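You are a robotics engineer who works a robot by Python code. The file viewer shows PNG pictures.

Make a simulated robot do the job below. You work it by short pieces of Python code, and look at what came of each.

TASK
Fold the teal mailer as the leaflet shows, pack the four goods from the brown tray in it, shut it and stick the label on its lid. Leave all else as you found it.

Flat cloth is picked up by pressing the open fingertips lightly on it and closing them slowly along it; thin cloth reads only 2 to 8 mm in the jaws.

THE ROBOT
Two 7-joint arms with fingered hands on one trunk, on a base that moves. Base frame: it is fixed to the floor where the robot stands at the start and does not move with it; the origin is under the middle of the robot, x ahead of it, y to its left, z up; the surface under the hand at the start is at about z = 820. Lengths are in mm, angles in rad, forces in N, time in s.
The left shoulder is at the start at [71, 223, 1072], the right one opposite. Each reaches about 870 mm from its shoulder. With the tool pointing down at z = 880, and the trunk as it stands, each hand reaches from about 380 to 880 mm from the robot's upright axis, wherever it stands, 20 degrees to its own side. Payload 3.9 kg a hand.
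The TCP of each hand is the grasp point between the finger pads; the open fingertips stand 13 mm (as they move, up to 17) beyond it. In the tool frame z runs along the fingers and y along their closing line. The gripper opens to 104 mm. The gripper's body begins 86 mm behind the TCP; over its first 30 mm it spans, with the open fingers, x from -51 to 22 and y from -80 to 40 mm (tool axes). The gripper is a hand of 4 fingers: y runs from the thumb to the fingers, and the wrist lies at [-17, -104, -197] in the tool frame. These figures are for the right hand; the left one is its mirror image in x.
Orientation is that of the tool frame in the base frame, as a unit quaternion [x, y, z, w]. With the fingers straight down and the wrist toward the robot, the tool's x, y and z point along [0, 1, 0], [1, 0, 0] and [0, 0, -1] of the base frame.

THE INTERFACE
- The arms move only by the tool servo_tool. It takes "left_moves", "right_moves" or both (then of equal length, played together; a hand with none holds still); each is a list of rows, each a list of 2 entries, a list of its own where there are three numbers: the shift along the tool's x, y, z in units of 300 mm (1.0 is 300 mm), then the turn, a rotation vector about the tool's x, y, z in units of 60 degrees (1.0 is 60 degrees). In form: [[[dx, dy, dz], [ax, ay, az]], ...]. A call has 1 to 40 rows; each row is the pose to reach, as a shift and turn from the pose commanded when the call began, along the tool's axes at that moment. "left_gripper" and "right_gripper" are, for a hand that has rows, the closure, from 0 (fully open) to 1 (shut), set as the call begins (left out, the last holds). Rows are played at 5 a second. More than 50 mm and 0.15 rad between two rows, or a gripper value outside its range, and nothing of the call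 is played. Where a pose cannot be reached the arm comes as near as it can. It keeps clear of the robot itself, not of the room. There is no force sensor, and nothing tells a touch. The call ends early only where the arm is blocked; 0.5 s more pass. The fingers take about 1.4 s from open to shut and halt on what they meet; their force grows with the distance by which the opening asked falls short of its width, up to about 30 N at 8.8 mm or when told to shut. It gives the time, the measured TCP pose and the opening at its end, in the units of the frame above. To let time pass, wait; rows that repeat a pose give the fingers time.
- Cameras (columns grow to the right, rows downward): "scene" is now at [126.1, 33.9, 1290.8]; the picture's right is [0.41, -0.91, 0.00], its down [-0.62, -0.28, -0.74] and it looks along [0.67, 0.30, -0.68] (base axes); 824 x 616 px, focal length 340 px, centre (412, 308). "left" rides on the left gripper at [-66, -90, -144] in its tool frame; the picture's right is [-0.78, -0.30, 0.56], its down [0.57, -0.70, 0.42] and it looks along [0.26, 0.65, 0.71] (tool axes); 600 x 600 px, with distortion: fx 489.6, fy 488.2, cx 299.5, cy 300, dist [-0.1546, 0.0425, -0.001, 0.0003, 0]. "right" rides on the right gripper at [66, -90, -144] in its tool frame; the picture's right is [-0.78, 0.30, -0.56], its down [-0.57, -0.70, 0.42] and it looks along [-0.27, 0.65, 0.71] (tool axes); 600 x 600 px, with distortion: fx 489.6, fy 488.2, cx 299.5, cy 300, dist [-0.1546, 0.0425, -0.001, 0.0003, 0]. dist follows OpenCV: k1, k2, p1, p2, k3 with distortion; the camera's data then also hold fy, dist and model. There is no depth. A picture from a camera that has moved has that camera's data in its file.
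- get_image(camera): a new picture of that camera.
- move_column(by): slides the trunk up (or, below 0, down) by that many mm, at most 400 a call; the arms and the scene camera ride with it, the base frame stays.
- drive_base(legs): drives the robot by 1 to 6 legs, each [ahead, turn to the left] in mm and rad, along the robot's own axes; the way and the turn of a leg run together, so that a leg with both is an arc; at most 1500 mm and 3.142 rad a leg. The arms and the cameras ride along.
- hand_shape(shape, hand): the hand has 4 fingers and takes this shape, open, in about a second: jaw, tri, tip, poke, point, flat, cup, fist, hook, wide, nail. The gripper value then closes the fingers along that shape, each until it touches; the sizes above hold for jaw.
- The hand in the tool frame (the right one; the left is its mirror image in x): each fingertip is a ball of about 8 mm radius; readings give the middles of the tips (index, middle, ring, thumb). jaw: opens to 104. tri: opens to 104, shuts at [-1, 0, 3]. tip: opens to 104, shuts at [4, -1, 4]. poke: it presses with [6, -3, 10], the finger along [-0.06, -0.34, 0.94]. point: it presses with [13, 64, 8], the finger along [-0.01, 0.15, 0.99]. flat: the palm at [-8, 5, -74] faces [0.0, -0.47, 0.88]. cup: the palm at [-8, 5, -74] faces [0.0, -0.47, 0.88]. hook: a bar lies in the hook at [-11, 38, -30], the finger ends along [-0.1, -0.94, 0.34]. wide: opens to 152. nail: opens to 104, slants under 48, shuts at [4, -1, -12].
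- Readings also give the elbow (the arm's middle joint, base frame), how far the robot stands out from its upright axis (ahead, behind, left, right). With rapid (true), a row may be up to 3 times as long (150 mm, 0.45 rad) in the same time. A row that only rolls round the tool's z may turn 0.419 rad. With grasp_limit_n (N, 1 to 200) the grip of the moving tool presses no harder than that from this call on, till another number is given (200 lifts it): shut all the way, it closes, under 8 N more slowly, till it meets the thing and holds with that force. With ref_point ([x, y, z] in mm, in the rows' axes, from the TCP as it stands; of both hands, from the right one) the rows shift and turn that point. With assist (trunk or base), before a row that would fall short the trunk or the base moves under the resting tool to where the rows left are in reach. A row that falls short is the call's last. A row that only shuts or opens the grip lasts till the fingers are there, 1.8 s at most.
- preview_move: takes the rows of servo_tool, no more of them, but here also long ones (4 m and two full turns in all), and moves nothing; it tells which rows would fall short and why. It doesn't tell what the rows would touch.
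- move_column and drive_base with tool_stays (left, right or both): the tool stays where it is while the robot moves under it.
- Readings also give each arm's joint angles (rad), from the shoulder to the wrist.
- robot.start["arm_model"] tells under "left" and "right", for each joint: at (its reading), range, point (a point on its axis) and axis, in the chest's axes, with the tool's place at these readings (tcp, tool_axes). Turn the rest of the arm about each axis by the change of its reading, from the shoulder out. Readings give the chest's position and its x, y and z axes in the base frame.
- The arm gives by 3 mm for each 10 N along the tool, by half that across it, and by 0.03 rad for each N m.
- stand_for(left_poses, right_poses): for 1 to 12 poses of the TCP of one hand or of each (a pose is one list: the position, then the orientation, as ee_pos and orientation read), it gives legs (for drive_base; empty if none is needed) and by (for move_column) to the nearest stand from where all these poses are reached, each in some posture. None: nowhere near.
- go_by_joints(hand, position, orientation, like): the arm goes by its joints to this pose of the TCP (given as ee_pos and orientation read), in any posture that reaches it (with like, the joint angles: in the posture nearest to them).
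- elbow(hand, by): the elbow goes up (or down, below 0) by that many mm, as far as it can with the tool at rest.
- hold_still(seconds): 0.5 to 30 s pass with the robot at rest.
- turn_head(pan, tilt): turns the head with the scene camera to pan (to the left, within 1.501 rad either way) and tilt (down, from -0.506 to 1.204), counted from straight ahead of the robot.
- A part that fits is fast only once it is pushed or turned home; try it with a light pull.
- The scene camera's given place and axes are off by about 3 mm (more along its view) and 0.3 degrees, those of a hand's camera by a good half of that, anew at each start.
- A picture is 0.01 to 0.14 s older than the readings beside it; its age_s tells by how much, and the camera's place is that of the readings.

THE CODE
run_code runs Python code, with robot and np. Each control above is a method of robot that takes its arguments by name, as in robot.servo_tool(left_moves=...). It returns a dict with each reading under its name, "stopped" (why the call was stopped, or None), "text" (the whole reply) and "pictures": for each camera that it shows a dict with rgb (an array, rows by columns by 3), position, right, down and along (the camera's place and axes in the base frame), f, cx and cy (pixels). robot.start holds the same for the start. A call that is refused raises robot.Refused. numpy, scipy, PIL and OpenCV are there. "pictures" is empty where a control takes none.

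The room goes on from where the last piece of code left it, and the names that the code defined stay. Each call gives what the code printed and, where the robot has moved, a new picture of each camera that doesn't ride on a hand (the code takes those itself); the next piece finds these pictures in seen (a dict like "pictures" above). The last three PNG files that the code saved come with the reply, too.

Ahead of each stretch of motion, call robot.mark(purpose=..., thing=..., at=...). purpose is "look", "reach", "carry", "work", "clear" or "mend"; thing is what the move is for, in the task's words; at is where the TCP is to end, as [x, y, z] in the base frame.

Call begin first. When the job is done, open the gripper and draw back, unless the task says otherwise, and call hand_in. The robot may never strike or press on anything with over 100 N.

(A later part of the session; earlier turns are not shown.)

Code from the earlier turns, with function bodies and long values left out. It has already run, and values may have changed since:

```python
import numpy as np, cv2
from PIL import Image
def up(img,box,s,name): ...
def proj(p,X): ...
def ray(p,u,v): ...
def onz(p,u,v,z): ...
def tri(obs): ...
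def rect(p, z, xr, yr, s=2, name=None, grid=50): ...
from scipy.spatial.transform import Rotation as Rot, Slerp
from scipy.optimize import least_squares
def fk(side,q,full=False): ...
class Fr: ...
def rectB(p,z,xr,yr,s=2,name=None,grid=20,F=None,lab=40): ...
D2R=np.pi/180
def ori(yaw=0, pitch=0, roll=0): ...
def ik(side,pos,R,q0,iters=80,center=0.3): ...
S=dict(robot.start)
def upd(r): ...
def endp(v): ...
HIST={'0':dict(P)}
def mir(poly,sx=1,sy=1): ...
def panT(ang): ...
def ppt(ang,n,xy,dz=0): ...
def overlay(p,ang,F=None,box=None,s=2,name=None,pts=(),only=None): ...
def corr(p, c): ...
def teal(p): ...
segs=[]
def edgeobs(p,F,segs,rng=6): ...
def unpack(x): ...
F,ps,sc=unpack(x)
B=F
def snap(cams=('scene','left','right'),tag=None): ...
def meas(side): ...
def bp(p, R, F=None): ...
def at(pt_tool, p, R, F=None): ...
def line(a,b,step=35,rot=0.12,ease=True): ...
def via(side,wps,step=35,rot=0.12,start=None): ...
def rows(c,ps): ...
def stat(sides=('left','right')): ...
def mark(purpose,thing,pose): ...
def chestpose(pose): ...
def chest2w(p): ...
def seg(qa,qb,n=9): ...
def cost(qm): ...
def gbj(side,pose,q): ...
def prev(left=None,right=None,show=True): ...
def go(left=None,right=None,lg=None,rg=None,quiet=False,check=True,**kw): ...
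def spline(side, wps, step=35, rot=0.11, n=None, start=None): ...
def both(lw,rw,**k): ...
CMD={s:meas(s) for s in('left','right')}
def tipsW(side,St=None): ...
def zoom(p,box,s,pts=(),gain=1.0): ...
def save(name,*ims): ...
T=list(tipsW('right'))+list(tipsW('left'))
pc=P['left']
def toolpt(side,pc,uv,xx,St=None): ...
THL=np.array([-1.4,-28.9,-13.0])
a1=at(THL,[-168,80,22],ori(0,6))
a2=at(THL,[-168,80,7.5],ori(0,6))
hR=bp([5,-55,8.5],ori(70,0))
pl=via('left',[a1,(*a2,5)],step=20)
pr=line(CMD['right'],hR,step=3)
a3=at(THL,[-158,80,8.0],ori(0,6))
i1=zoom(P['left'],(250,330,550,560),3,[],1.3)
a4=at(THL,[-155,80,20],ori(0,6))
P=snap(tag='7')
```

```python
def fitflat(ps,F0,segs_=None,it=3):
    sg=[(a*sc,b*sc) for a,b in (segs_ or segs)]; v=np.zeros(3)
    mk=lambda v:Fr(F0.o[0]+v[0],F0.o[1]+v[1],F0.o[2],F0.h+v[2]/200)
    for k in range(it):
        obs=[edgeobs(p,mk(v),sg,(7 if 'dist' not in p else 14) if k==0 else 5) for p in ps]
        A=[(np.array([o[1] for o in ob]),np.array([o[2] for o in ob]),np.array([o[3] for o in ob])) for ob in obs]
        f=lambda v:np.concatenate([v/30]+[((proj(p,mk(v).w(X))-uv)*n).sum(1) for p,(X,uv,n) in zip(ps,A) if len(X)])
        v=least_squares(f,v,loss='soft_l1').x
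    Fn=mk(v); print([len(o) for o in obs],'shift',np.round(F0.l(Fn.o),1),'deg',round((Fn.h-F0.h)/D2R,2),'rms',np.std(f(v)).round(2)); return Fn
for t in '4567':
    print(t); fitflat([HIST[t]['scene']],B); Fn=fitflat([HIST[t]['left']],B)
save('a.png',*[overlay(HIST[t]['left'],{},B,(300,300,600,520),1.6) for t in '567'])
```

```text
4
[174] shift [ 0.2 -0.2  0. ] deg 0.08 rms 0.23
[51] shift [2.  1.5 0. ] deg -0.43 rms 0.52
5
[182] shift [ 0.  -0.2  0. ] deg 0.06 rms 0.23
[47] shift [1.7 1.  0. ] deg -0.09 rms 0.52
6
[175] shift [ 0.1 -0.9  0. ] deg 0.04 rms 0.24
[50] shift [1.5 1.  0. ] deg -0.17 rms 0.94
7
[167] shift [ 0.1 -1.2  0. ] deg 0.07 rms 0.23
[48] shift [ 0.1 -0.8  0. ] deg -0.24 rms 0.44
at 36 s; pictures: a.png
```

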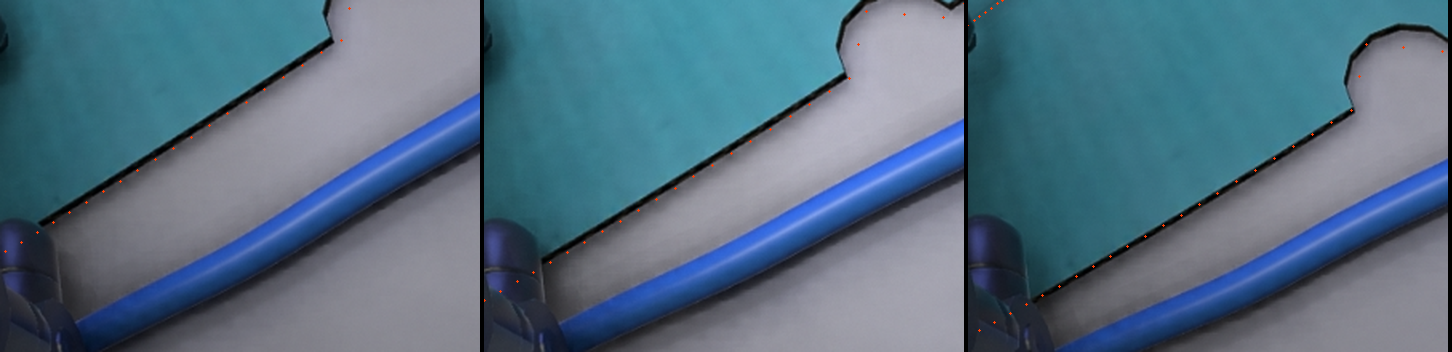

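```python
THL=np.array([-0.8,-29.6,-13.0])
b1=at(THL,[-166,80,15],ori(0,14)); b2=at(THL,[-166,80,7.5],ori(0,14)); b3=at(THL,[-152,80,7.5],ori(0,14))
mark('mend','front wall of the teal mailer',b3)
go(via('left',[(*b1,8),(*b2,4),(*b3,2.5)]))
P=snap(tag='8'); fitflat([P['scene']],B)
save('a.png',overlay(P['left'],{},B,(250,330,550,560),3.5))
```

```text
l tcp [-121.5   80.7    5.3] err [-1.3 -0.1  3.2] rot [-0.   0.6 -0. ] w 41.9 q [-0.33  0.26 -0.75  2.17 -0.61 -1.09  0.79]
   tips [[-10.7, 28.3, -12.1], [11.7, -4.1, -45.4], [30.4, -7.0, -54.3], [0.3, -30.3, -13.7]] 
   inB [[-96.8, 70.0, 23.6], [-136.0, 92.4, 48.5], [-140.9, 111.1, 56.4], [-154.1, 81.0, 11.5]]
[174] shift [-0.  -1.6  0. ] deg 0.07 rms 0.25
at 40 s; pictures: scene, a.png
```

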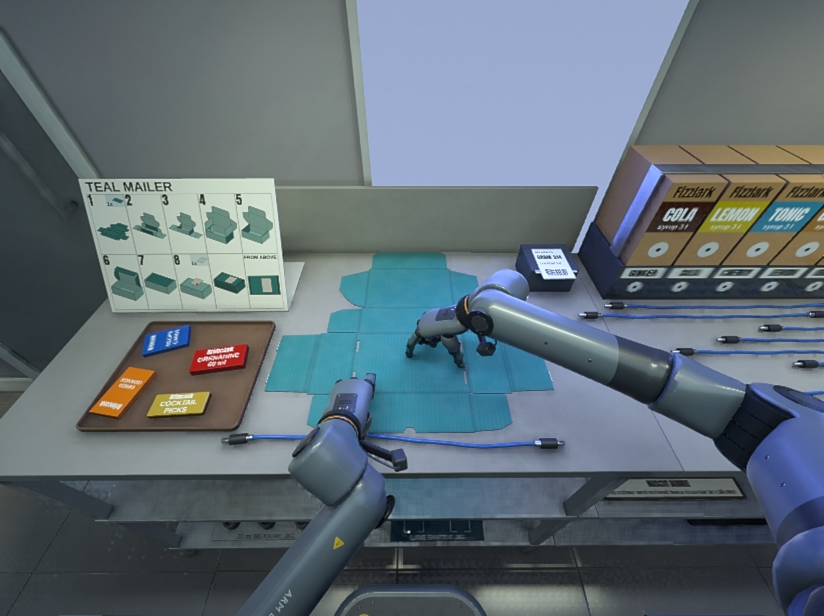

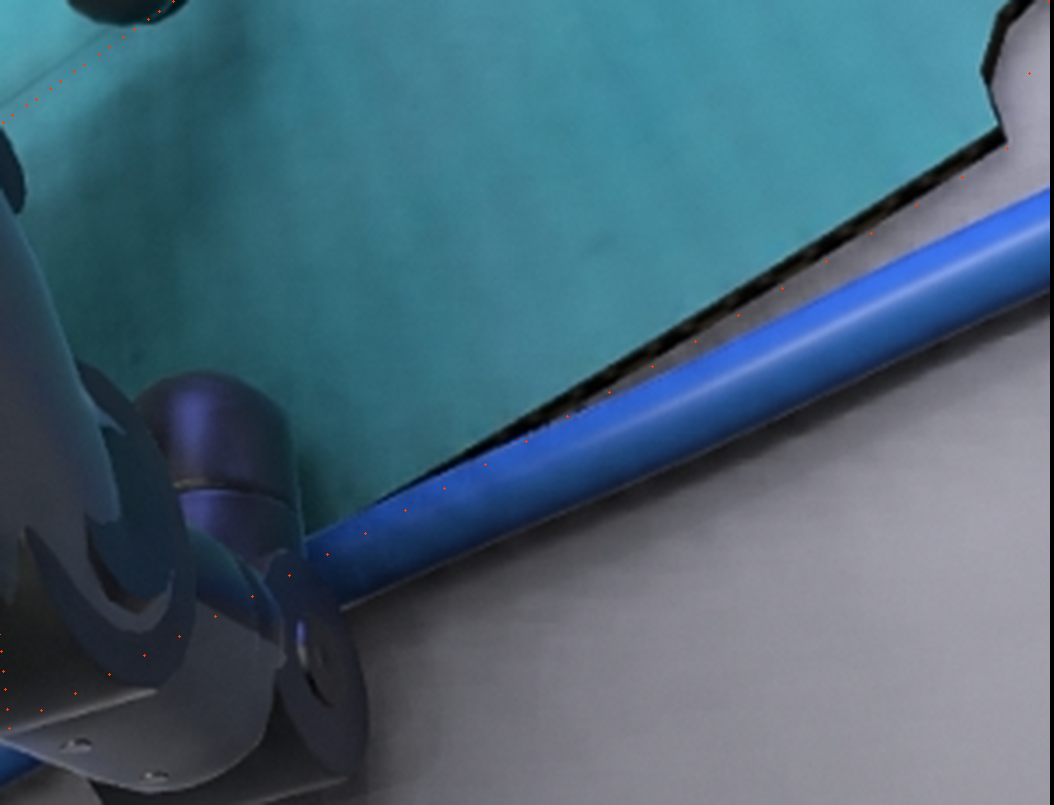

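```python
c1=at(THL,[-160,80,9.5],ori(0,8)); c2=at(THL,[-183,80,9.0],ori(0,0)); c3=at(THL,[-174,80,22],ori(0,3))
mark('mend','blue cable',c2)
go(via('left',[(*c1,4),(*c2,5)]),quiet=True)
go(via('left',[(*c3,8)]))
P=snap(tag='9'); fitflat([P['scene']],B)
save('a.png',overlay(P['left'],{},B,(250,300,600,600),2.5))
rectB(P['scene'],0,(-250,-100),(-320,360),1.8,'b.png');
```

```text
l tcp [-143.9   82.5    9.8] err [-0.2  1.7 -0.8] rot [-0.1  0.2  0.1] w 41.9 q [-0.29  0.21 -0.75  2.24 -0.46 -1.34  0.66]
   tips [[-10.7, 28.3, -12.1], [11.7, -4.1, -45.4], [30.4, -7.0, -54.3], [-1.5, -28.9, -12.9]] 
   inB [[-116.2, 71.9, 23.2], [-150.2, 94.2, 54.9], [-153.6, 112.9, 63.6], [-173.4, 80.9, 21.3]]
[175] shift [-0.1 -1.6  0. ] deg 0.07 rms 0.25
at 45 s; pictures: scene, a.png, b.png
```

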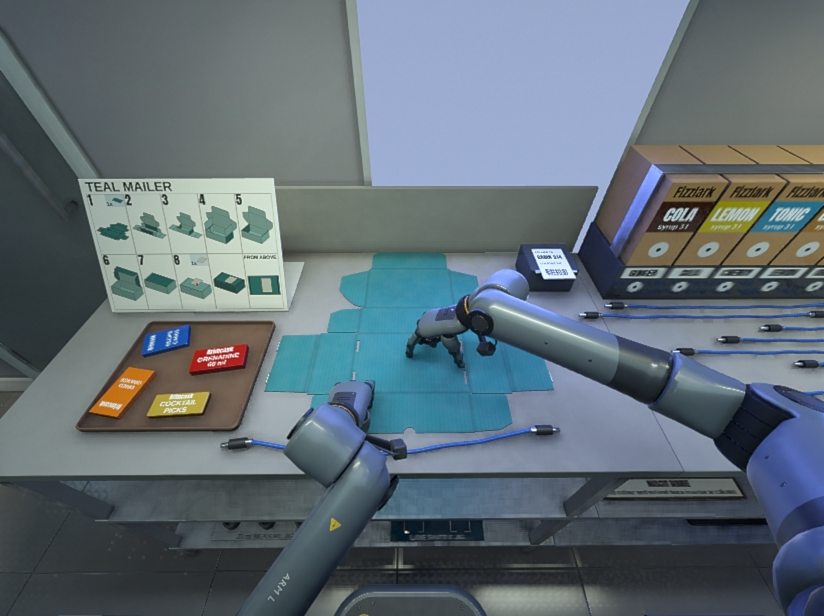

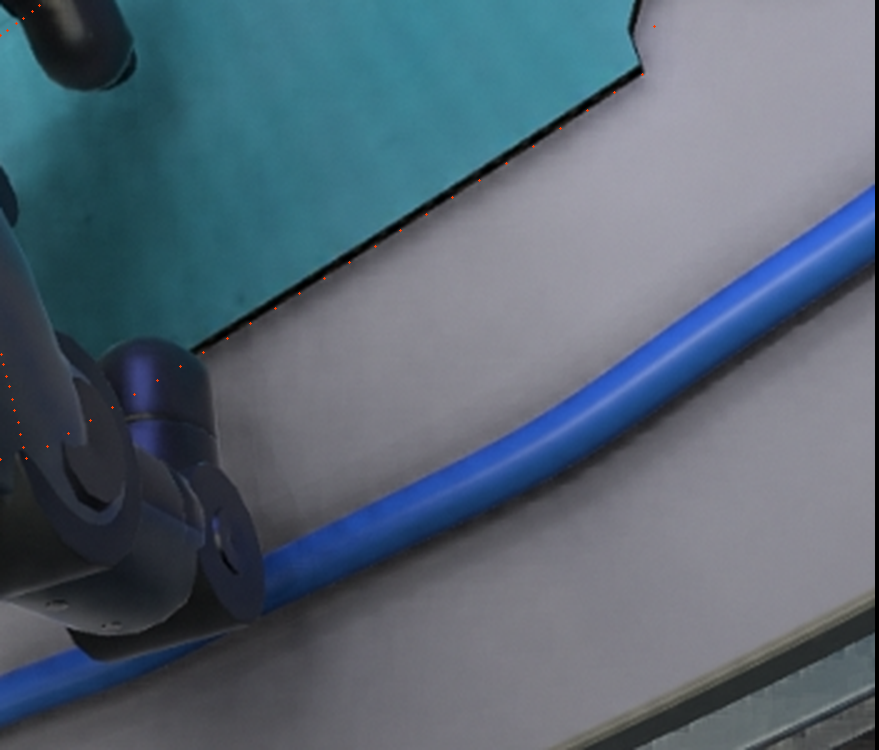

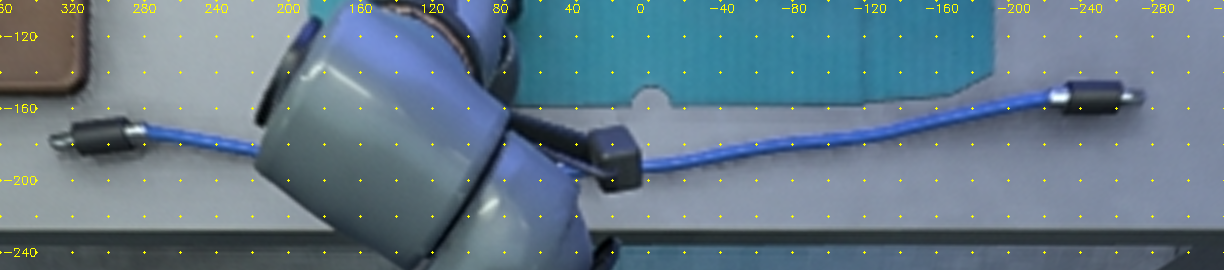

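```python
b1=at(THL,[-165,80,13],ori(0,6)); b2=at(THL,[-165,80,6.5],ori(0,6)); b3=at(THL,[-153,80,6.5],ori(0,6))
mark('work','front wall of the teal mailer',b3)
go(via('left',[(*b1,8),(*b2,3.5)]))
go(via('left',[(*b3,2.5)]))
P=snap(tag='10'); fitflat([P['scene']],B)
save('a.png',overlay(P['left'],{},B,(250,330,550,560),3.5))
```

```text
l tcp [-134.5   81.9   -1.9] err [-0.3  1.1  1.4] rot [-0.   0.2 -0.2] w 42.2 q [-0.3   0.24 -0.74  2.19 -0.49 -1.24  0.71]
   tips [[-10.7, 28.3, -12.1], [11.7, -4.1, -45.4], [30.4, -7.0, -54.3], [-0.7, -29.2, -14.1]] 
   inB [[-107.6, 71.2, 13.0], [-143.1, 93.7, 42.8], [-146.8, 112.4, 51.4], [-165.0, 81.4, 9.1]]
l tcp [-124.7   81.3   -0.4] err [-2.5  0.5  2.9] rot [-0.   0.6 -0.2] w 43.0 q [-0.26  0.22 -0.72  2.17 -0.46 -1.25  0.7 ]
   tips [[-10.7, 28.3, -12.1], [11.7, -4.1, -45.4], [30.4, -7.0, -54.3], [0.3, -29.6, -13.1]] 
   inB [[-97.7, 70.5, 14.3], [-133.0, 93.1, 44.4], [-136.7, 111.8, 53.0], [-155.4, 81.8, 9.8]]
[165] shift [-0.  -1.5  0. ] deg 0.07 rms 0.25
at 50 s; pictures: scene, a.png
```

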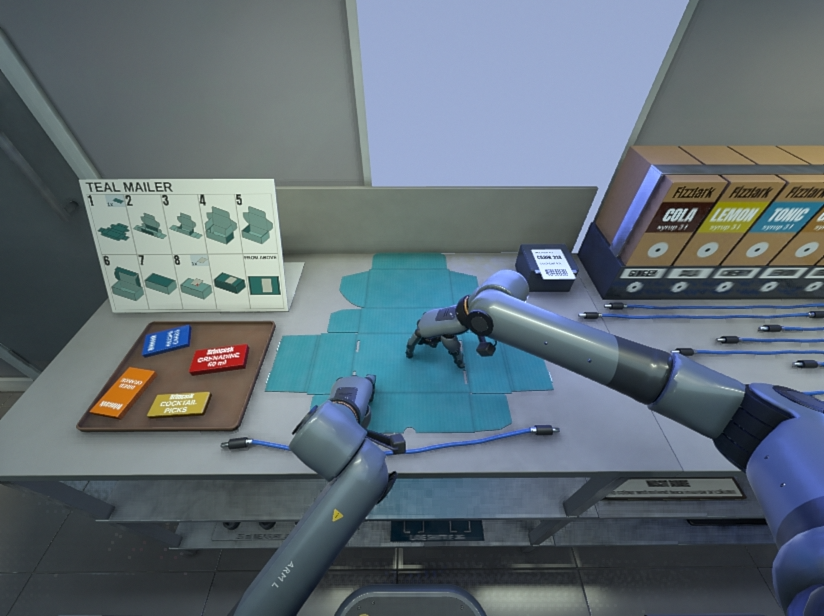

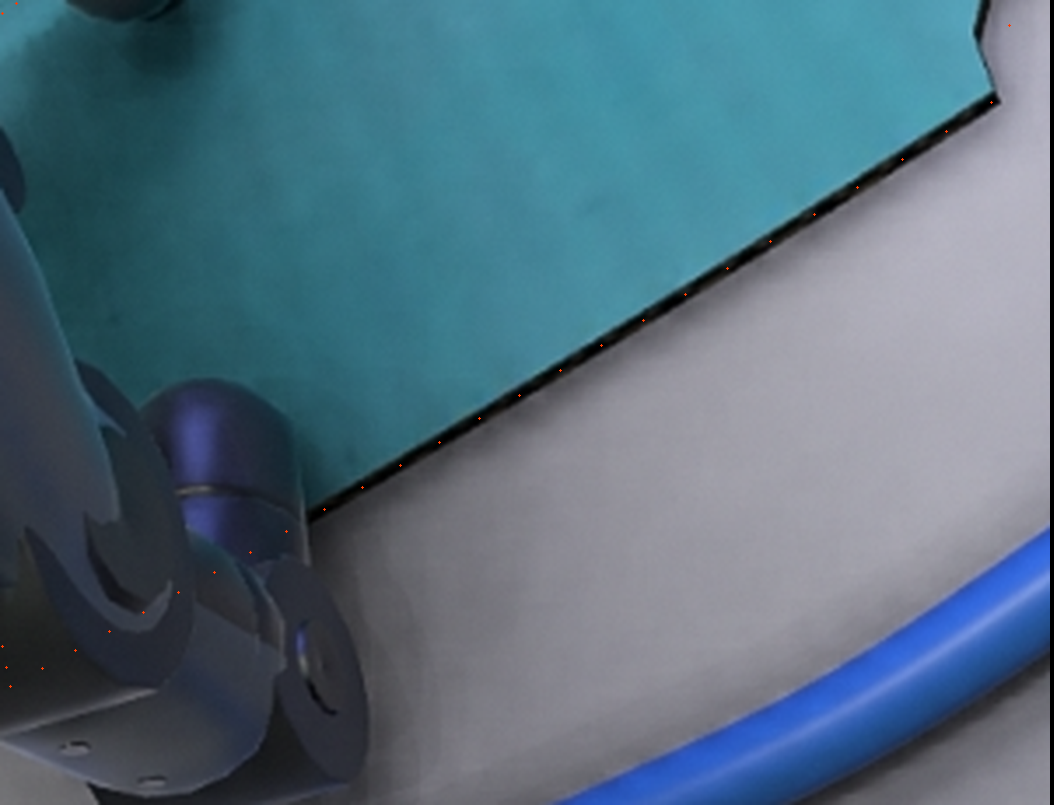

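```python
b4=at(THL,[-153,80,19],ori(0,6))
mark('work','front wall of the teal mailer',b4)
go(via('left',[(*b4,3)]))
P=snap(tag='11'); fitflat([P['scene']],B)
save('a.png',overlay(P['left'],{},B,(250,330,550,560),3.5))
```

```text
l tcp [-121.7   82.8    8.9] err [ 0.5  2.  -0.3] rot [ 0.   0.3 -0.2] w 41.6 q [-0.26  0.22 -0.73  2.2  -0.46 -1.27  0.68]
   tips [[-10.7, 28.3, -12.1], [11.7, -4.1, -45.4], [30.4, -7.0, -54.3], [0.3, -28.4, -13.1]] 
   inB [[-94.8, 72.0, 23.7], [-130.3, 94.5, 53.6], [-134.0, 113.2, 62.2], [-151.3, 83.2, 19.1]]
[164] shift [ 0.1 -1.6  0. ] deg 0.07 rms 0.23
at 54 s; pictures: scene, a.png
```

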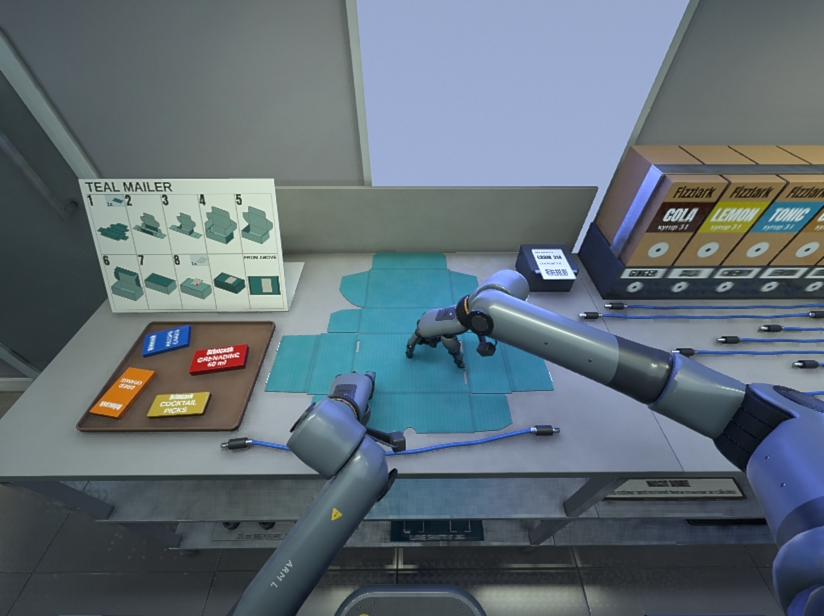

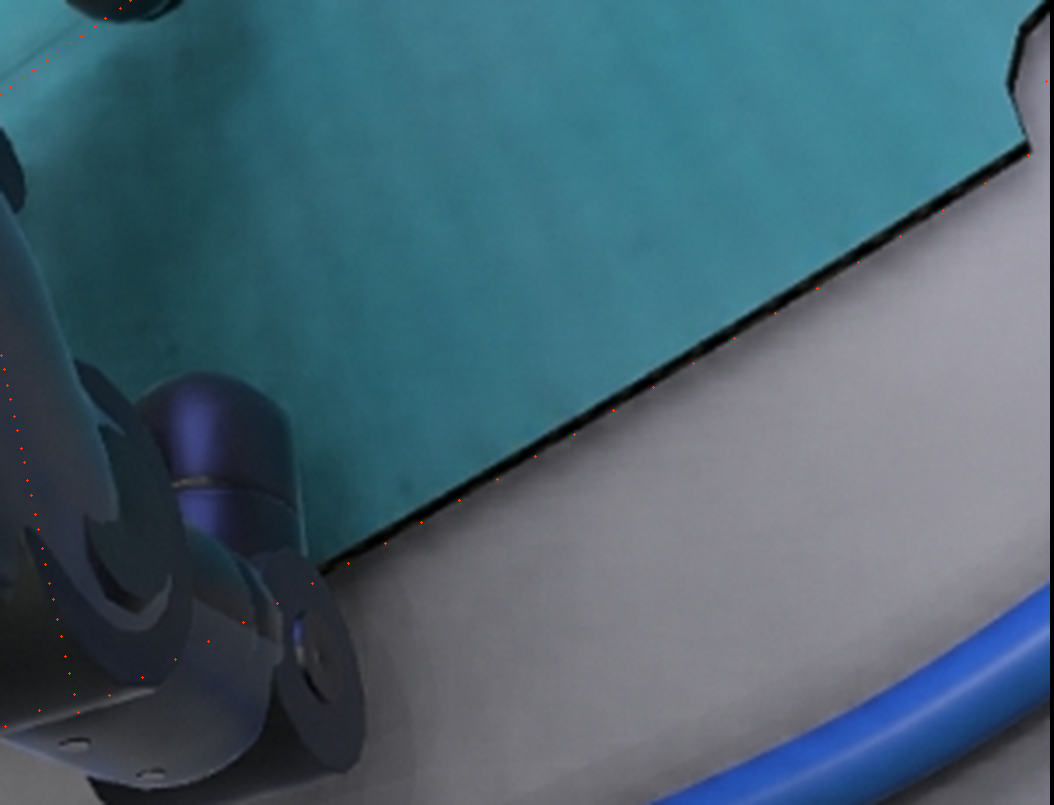

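```python
b4=at(THL,[-158,80,24],ori(0,6))
mark('mend','front wall of the teal mailer',b4)
go(via('left',[(*b4,3)]),lg=0.42)
P=snap(tag='12')
save('a.png',zoom(P['left'],(200,200,450,600),2.5,tipsW('left'),1.4))
```

```text
l tcp [-128.2   82.1   14.1] err [-1.   1.3 -0.1] rot [ 0.1  0.4 -0.2] w 60.7 q [-0.26  0.22 -0.73  2.22 -0.47 -1.29  0.68]
   tips [[-10.4, 37.4, -2.8], [11.7, -4.1, -45.4], [30.4, -7.0, -54.3], [-0.2, -39.3, -5.2]] 
   inB [[-91.3, 71.6, 20.5], [-136.7, 93.8, 58.9], [-140.4, 112.5, 67.5], [-167.8, 82.1, 15.4]]
at 57 s; pictures: scene, a.png
```

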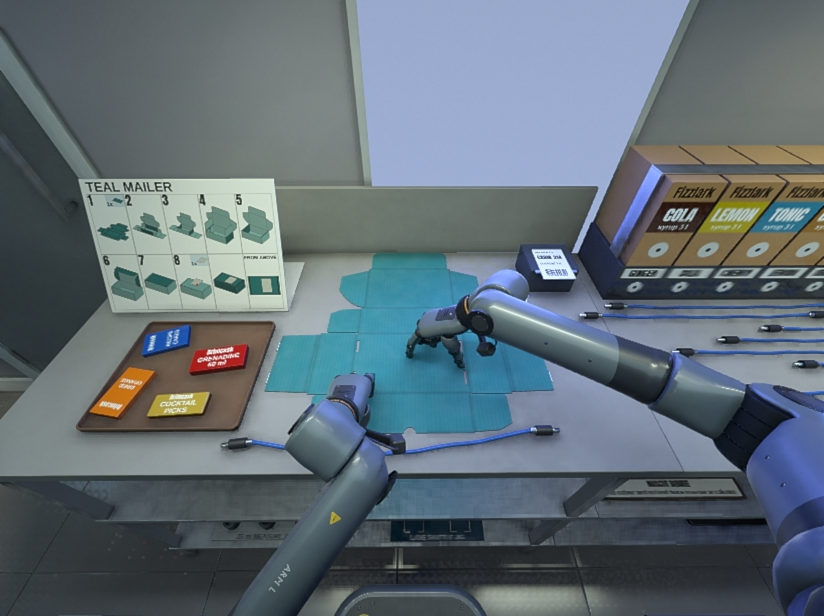

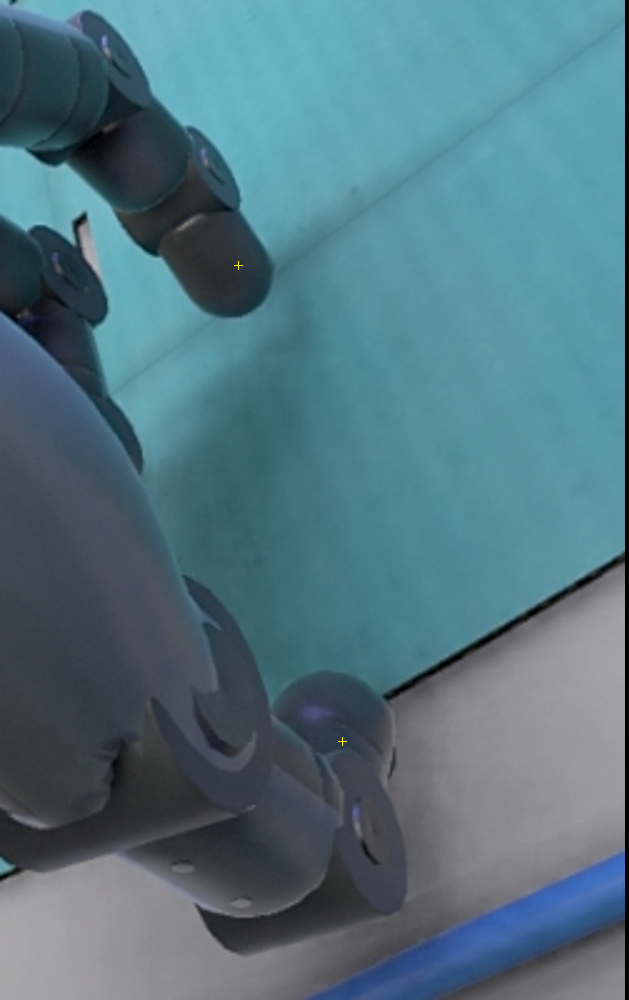

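```python
THL=np.array([-0.4,-39.3,-5.2])
for xx in(-12,-10.5,-9):
    ip=toolpt('left',P['left'],(346,532),xx); d=THL-ip; print(ip.round(1),np.hypot(d[1],d[2]).round(1),np.degrees(np.arctan2(d[1],d[2])).round())
b2=at(THL,[-163,80,8.0],ori(0,4)); b3=at(THL,[-149,80,8.0],ori(0,4))
mark('work','front wall of the teal mailer',b3)
go(via('left',[(*b2,4)]))
go(via('left',[(*b3,2.5)]))
P=snap(tag='13'); fitflat([P['scene']],B); stat(('right',))
save('a.png',overlay(P['left'],{},B,(250,380,550,600),3.5))
```

```text
[-12.  -58.  -32.1] 32.8 35.0
[-10.5 -57.1 -29. ] 29.8 37.0
[ -9.  -56.3 -25.9] 26.8 39.0
l tcp [-123.1   80.9    6.3] err [0.3 0.5 0.7] rot [-0.1  0.5 -0.1] w 60.7 q [-0.24  0.2  -0.72  2.18 -0.42 -1.31  0.66]
   tips [[-10.4, 37.4, -2.8], [11.7, -4.1, -45.4], [30.4, -7.0, -54.3], [-0.2, -39.3, -5.2]] 
   inB [[-86.0, 70.4, 11.4], [-130.0, 92.7, 51.3], [-133.4, 111.4, 60.0], [-162.7, 80.8, 9.0]]
l tcp [-115.1   81.7    7.5] err [-5.7  1.3  1.9] rot [-0.   1.5 -0.1] w 61.0 q [-0.18  0.22 -0.71  2.17 -0.37 -1.35  0.68]
   tips [[-10.4, 37.4, -2.8], [11.7, -4.1, -45.4], [30.4, -7.0, -54.3], [0.0, -44.0, -4.0]] 
   inB [[-77.9, 71.2, 11.9], [-121.2, 93.5, 52.6], [-124.5, 112.2, 61.4], [-159.3, 81.8, 9.5]]
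[163] shift [ 0.3 -1.9  0. ] deg 0.01 rms 0.24
r tcp [  1.  -54.   14.1] err [-4.   1.   5.6] rot [ 0.7 -0.3 -0. ] w 96.2 q [ 0.75  0.82 -0.99  1.78  1.26 -0.89 -0.3 ]
   tips [[10.9, 46.8, 4.3], [-10.6, -4.6, -46.1], [-29.5, -7.5, -54.6], [0.9, -61.5, 0.9]] 
   inB [[6.8, -6.3, 10.3], [9.1, -62.5, 60.1], [25.8, -71.8, 68.6], [-20.9, -111.5, 12.4]]
at 62 s; pictures: scene, a.png
```

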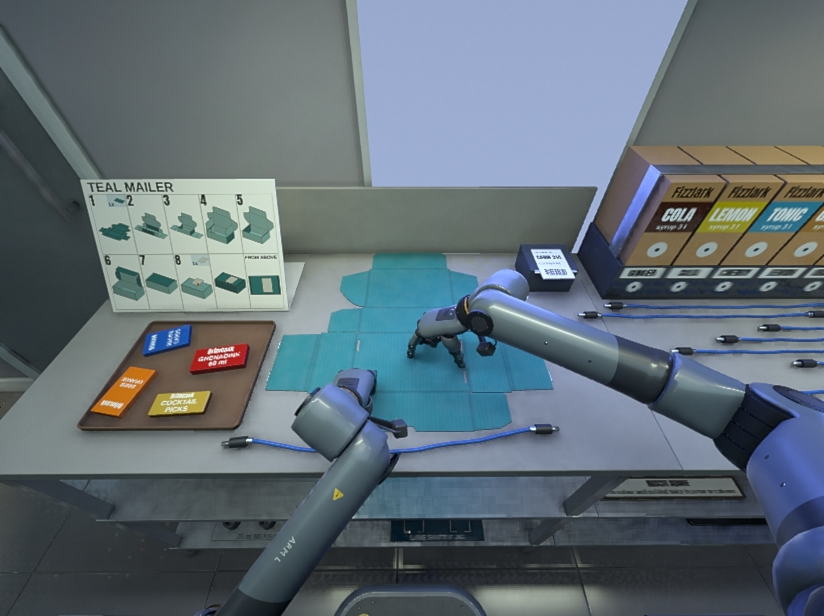

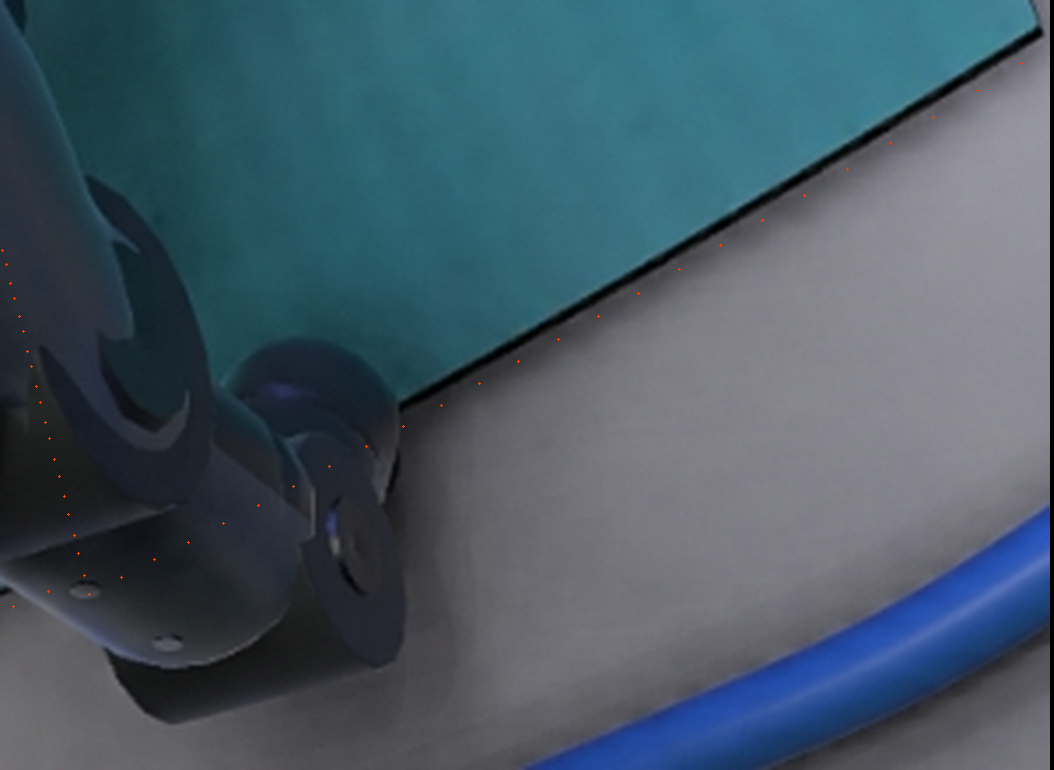

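```python
b4=at(THL,[-149,80,22],ori(0,4))
mark('work','front wall of the teal mailer',b4)
go(via('left',[(*b4,2.5)]))
P=snap(tag='14'); stat(('right',))
save('a.png',overlay(P['left'],{},B,(250,380,550,600),3.5))
```

```text
l tcp [-118.1   81.    18.4] err [-8.6  0.6 -1.2] rot [ 0.2  1.3 -0. ] w 60.5 q [-0.17  0.22 -0.71  2.19 -0.38 -1.38  0.67]
   tips [[-10.4, 37.4, -2.8], [11.7, -4.1, -45.4], [30.4, -7.0, -54.3], [1.1, -41.2, -4.6]] 
   inB [[-80.8, 70.6, 22.9], [-124.3, 92.6, 63.6], [-127.6, 111.3, 72.4], [-159.4, 82.1, 21.0]]
r tcp [  1.6 -54.6  11.9] err [-3.4  0.4  3.4] rot [ 0.3 -0.   0.2] w 100.0 q [ 0.76  0.82 -0.99  1.78  1.26 -0.89 -0.31]
   tips [[10.9, 48.0, 6.3], [-10.6, -4.6, -46.1], [-29.5, -7.5, -54.6], [0.9, -61.5, 0.9]] 
   inB [[7.6, -5.7, 5.9], [10.0, -62.8, 57.9], [26.8, -72.0, 66.4], [-20.1, -112.2, 10.6]]
at 64 s; pictures: scene, a.png
```

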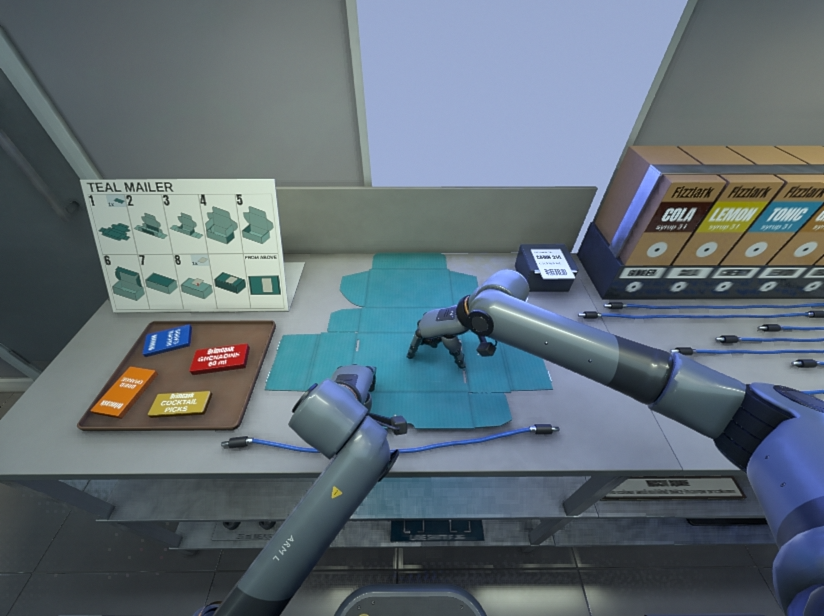

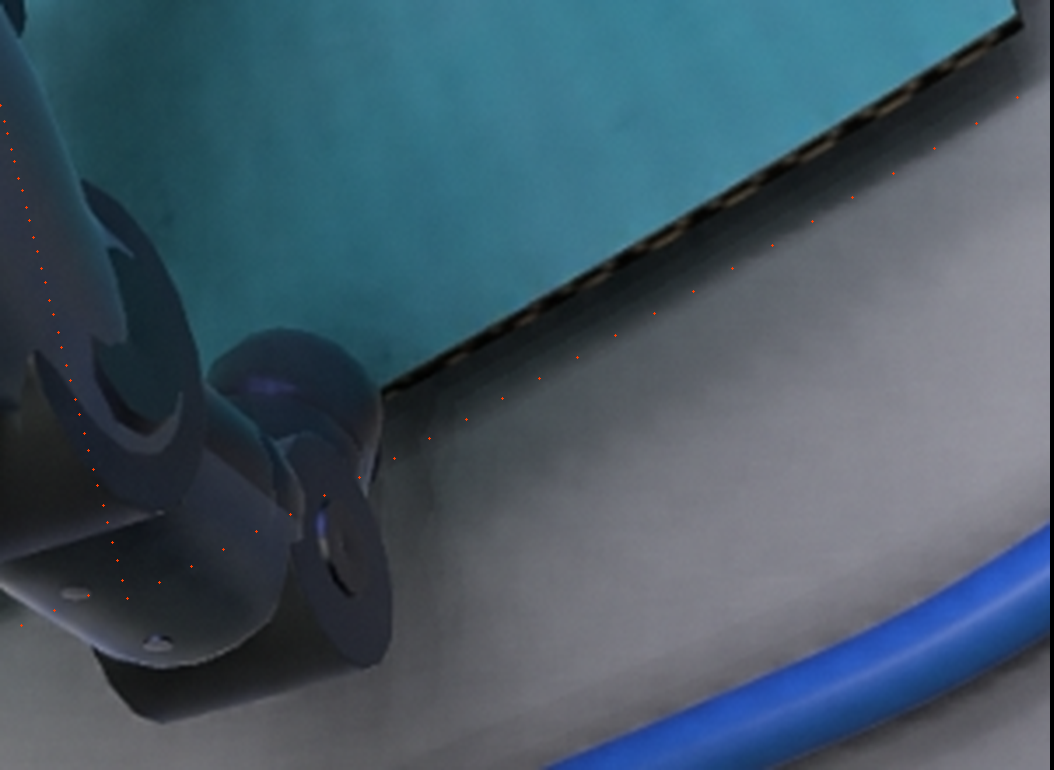

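```python
NL=np.array([-0.4,-38,5.3])
def fpose(th,pre=1.0,r=80.7,pitch=4,pt=NL,Y=80):
    c,s=np.cos(th*D2R),np.sin(th*D2R)
    return at(pt,[-77-r*c+9*pre*c,Y,-0.75+r*s-2.5*pre*s],ori(0,pitch))
pl=[fpose(t) for t in np.arange(13,51,4.6)]
mark('work','front wall of the teal mailer',pl[-1])
go(pl)
P=snap(tag='15')
save('a.png',overlay(P['left'],{'F':50},B,(200,200,600,600),2),overlay(P['scene'],{'F':50},B,(290,340,530,450),3))
```

```text
l tcp [-88.3  81.6  71.2] err [-2.6  1.2  4.2] rot [ 0.   1.  -0.4] w 58.6 q [-0.    0.21 -0.66  2.23 -0.27 -1.55  0.65]
   tips [[-10.4, 37.4, -2.8], [11.7, -4.1, -45.4], [30.4, -7.0, -54.3], [0.1, -36.5, -8.5]] 
   inB [[-51.2, 71.0, 75.9], [-94.7, 93.4, 116.3], [-98.0, 112.1, 125.0], [-125.2, 82.0, 77.7]]
at 67 s; pictures: scene, a.png
```

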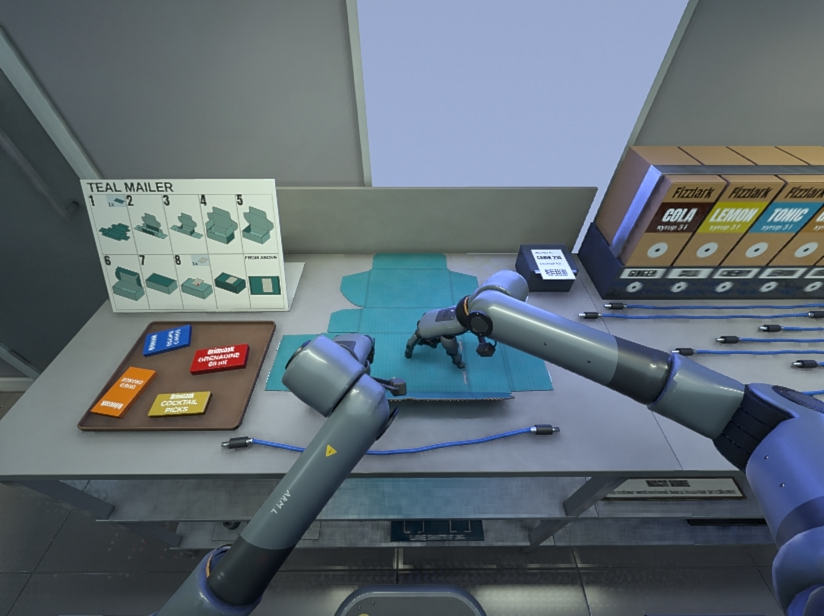

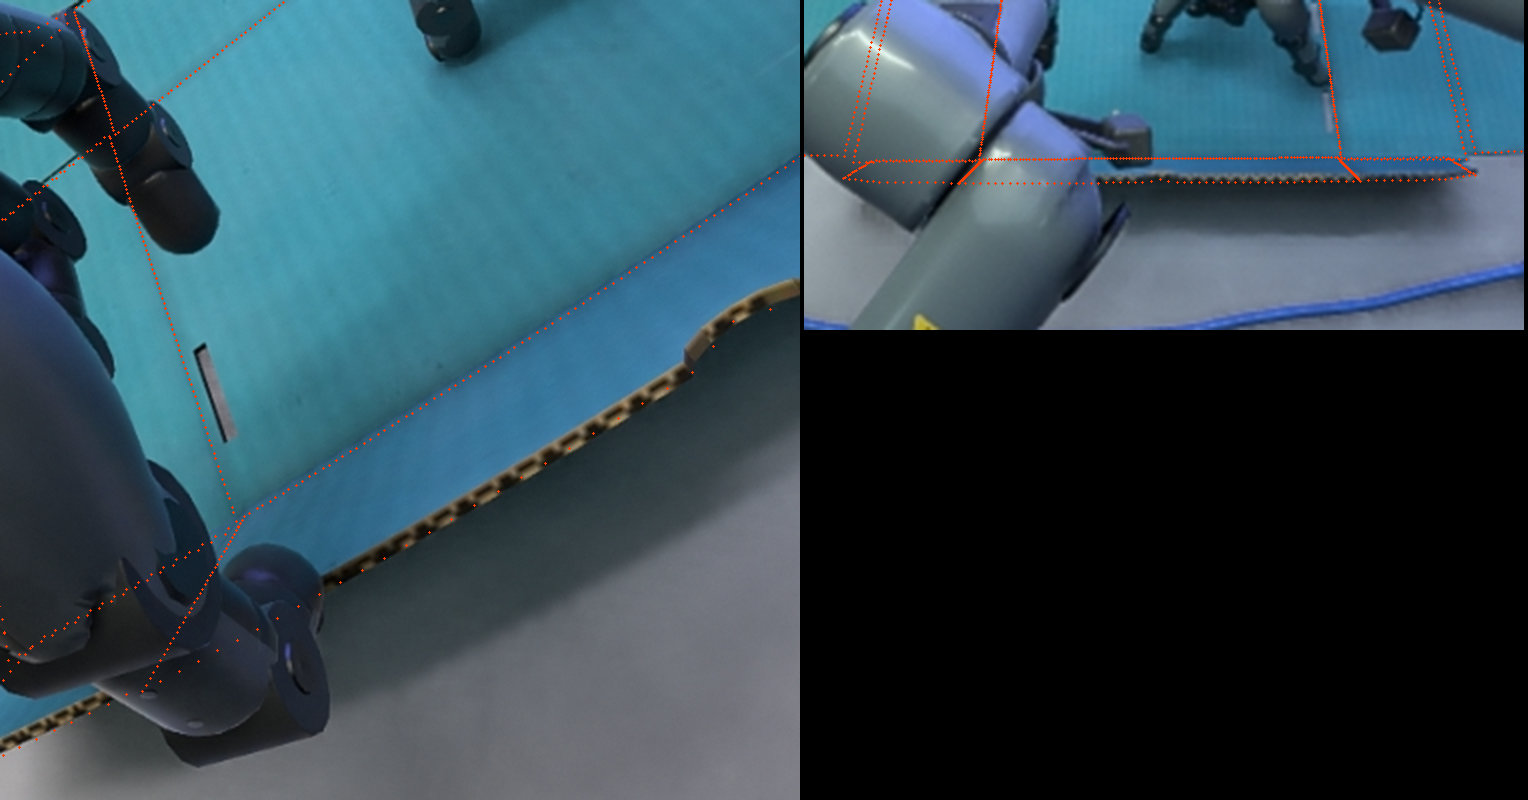

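```python
def fpose2(th,r=81.5,pitch=4,pt=NL,Y=80,pre=1):
    c,s=np.cos(th*D2R),np.sin(th*D2R)
    return at(pt,[-77-r*c+7*pre*max(c,0),Y,-0.75+r*s-1.5*pre*s],ori(0,pitch))
pl=[fpose2(t) for t in np.arange(56,101,5.5)]
mark('work','front wall of the teal mailer',pl[-1])
go(pl)
P=snap(tag='16')
save('a.png',overlay(P['left'],{'F':100},B,(200,200,600,600),2),overlay(P['scene'],{'F':100},B,(290,320,530,450),3))
```

```text
l tcp [-23.8  82.   84.9] err [ 1.5  1.6 -1.1] rot [-0.1  0.5 -0.2] w 60.6 q [ 0.2   0.23 -0.59  2.08 -0.13 -1.55  0.68]
   tips [[-10.4, 37.4, -2.8], [11.7, -4.1, -45.4], [30.4, -7.0, -54.3], [-0.4, -39.2, -5.3]] 
   inB [[13.4, 71.4, 90.0], [-30.6, 93.8, 129.9], [-34.0, 112.5, 138.6], [-63.2, 81.7, 87.8]]
at 72 s; pictures: scene, a.png
```

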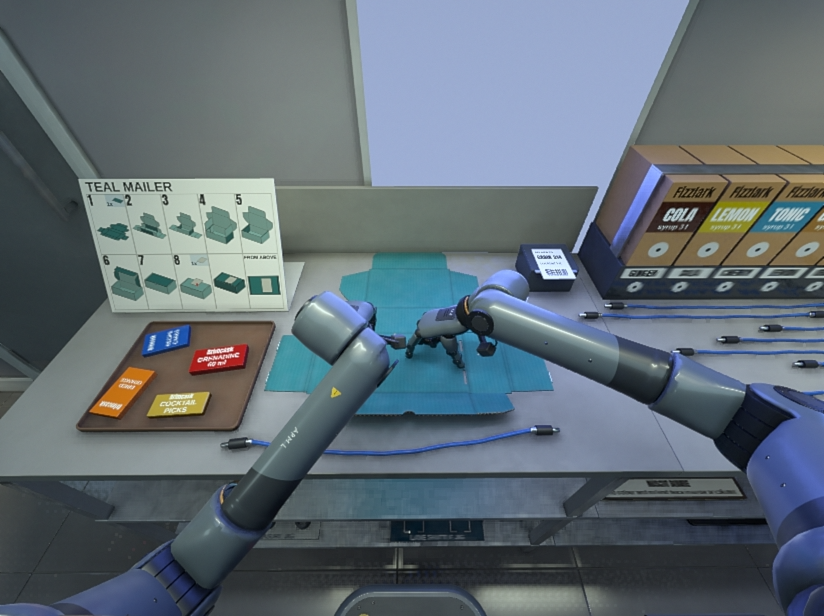

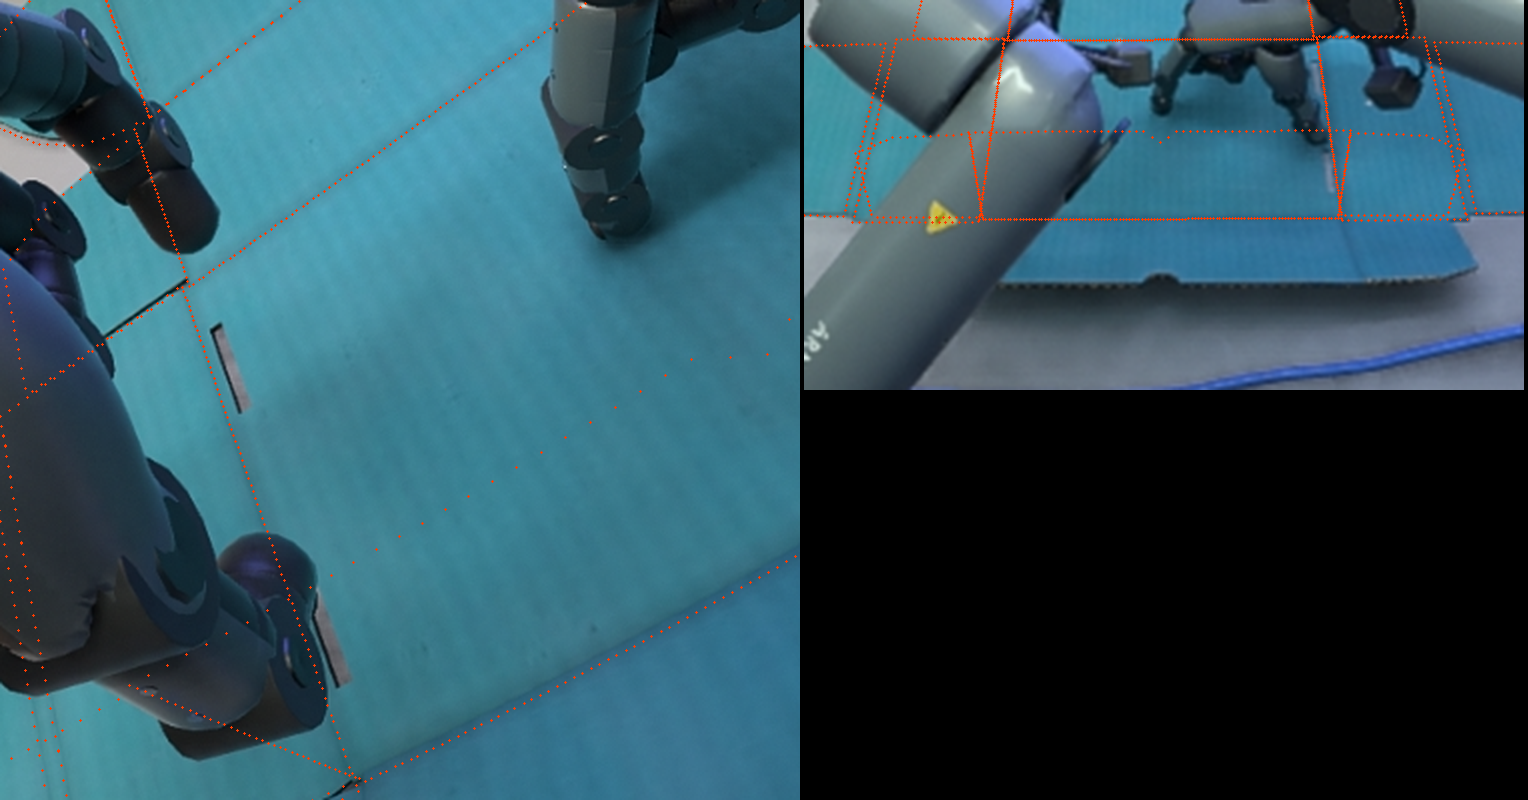

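```python
ANG={}
def angfit(p,names,obs,ang=None,F=None):
    # obs: list of (panel,(x,y),(u,v))
    ang=dict(ANG if ang is None else ang); F=F or B
    ps=p if isinstance(p,list) else [p]*len(obs)
    def f(v):
        a=dict(ang); a.update(zip(names,v)); return np.concatenate([proj(q,F.w(ppt(a,n,xy)))-uv for q,(n,xy,uv) in zip(ps,obs)])
    o=least_squares(f,[ang.get(n,30) for n in names]); print(dict(zip(names,o.x.round(1))),'res',o.fun.round(1)); return dict(zip(names,o.x))
B=fitflat([P['scene']],B,[s for s in segs if s[0][0]>-76])
ANG.update(angfit(P['scene'],['F'],[('F',(-157.9,-117.2),(477,413.8))]))
THS=np.array([-0.8,-29.4,-13.0])
def wallpt(th,r,off):  # point r along the front wall, off beneath its inner face
    c,s=np.cos(th*D2R),np.sin(th*D2R); return [-77-r*c-off*s,80,r*s-off*c]
th0=ANG['F']
lw=[at(THS,[-130,80,85],ori(0,10)),at(THS,[-166,80,55],ori(0,15)),at(THS,[-166,80,24],ori(0,15)),at(THS,wallpt(th0,70,14),ori(0,15))]
h0=CMD['right']; hR=bp([25,-50,8.5],ori(90,0))
rw=[(h0[0]+[0,0,14],h0[1]),(hR[0]+[0,0,14],hR[1]),hR]
pl,pr=both(lw,rw,step=18)
mark('mend','front wall of the teal mailer',lw[-1])
go(pl,pr,lg=0.6)
P=snap(tag='17')
save('a.png',overlay(P['left'],ANG,B,(200,200,600,600),2),overlay(P['scene'],ANG,B,(290,320,530,450),3))
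```

```text
[105] shift [ 0.2 -0.9  0. ] deg -0.17 rms 0.25
{'F': np.float64(33.1)} res [-1.5 -0.1]
l tcp [-110.    81.3   21.6] err [ 1.5  0.5 -0. ] rot [ 0.1  0.1 -0.2] w 41.8 q [-0.2   0.41 -0.81  2.2  -0.55 -1.18  0.92]
   tips [[-9.5, 26.7, -12.0], [11.7, -4.1, -45.4], [30.4, -7.0, -54.3], [0.3, -28.8, -13.0]] 
   inB [[-87.3, 71.7, 40.0], [-125.6, 93.0, 64.4], [-130.6, 111.7, 72.3], [-141.2, 81.7, 26.7]]
r tcp [ 22.7 -50.4  10.1] err [-2.3 -0.4  1.6] rot [ 0.2  0.1 -0. ] w 104.0 q [ 0.87  0.7  -0.96  1.51  1.57 -1.08 -0.84]
   tips [[11.9, 57.9, 2.6], [-10.6, -4.6, -46.1], [-29.5, -7.5, -54.6], [0.3, -61.4, 0.9]] 
   inB [[10.8, 7.5, 7.7], [33.4, -55.2, 56.1], [52.3, -58.1, 64.6], [22.3, -111.8, 8.9]]
at 75 s; pictures: scene, a.png
```

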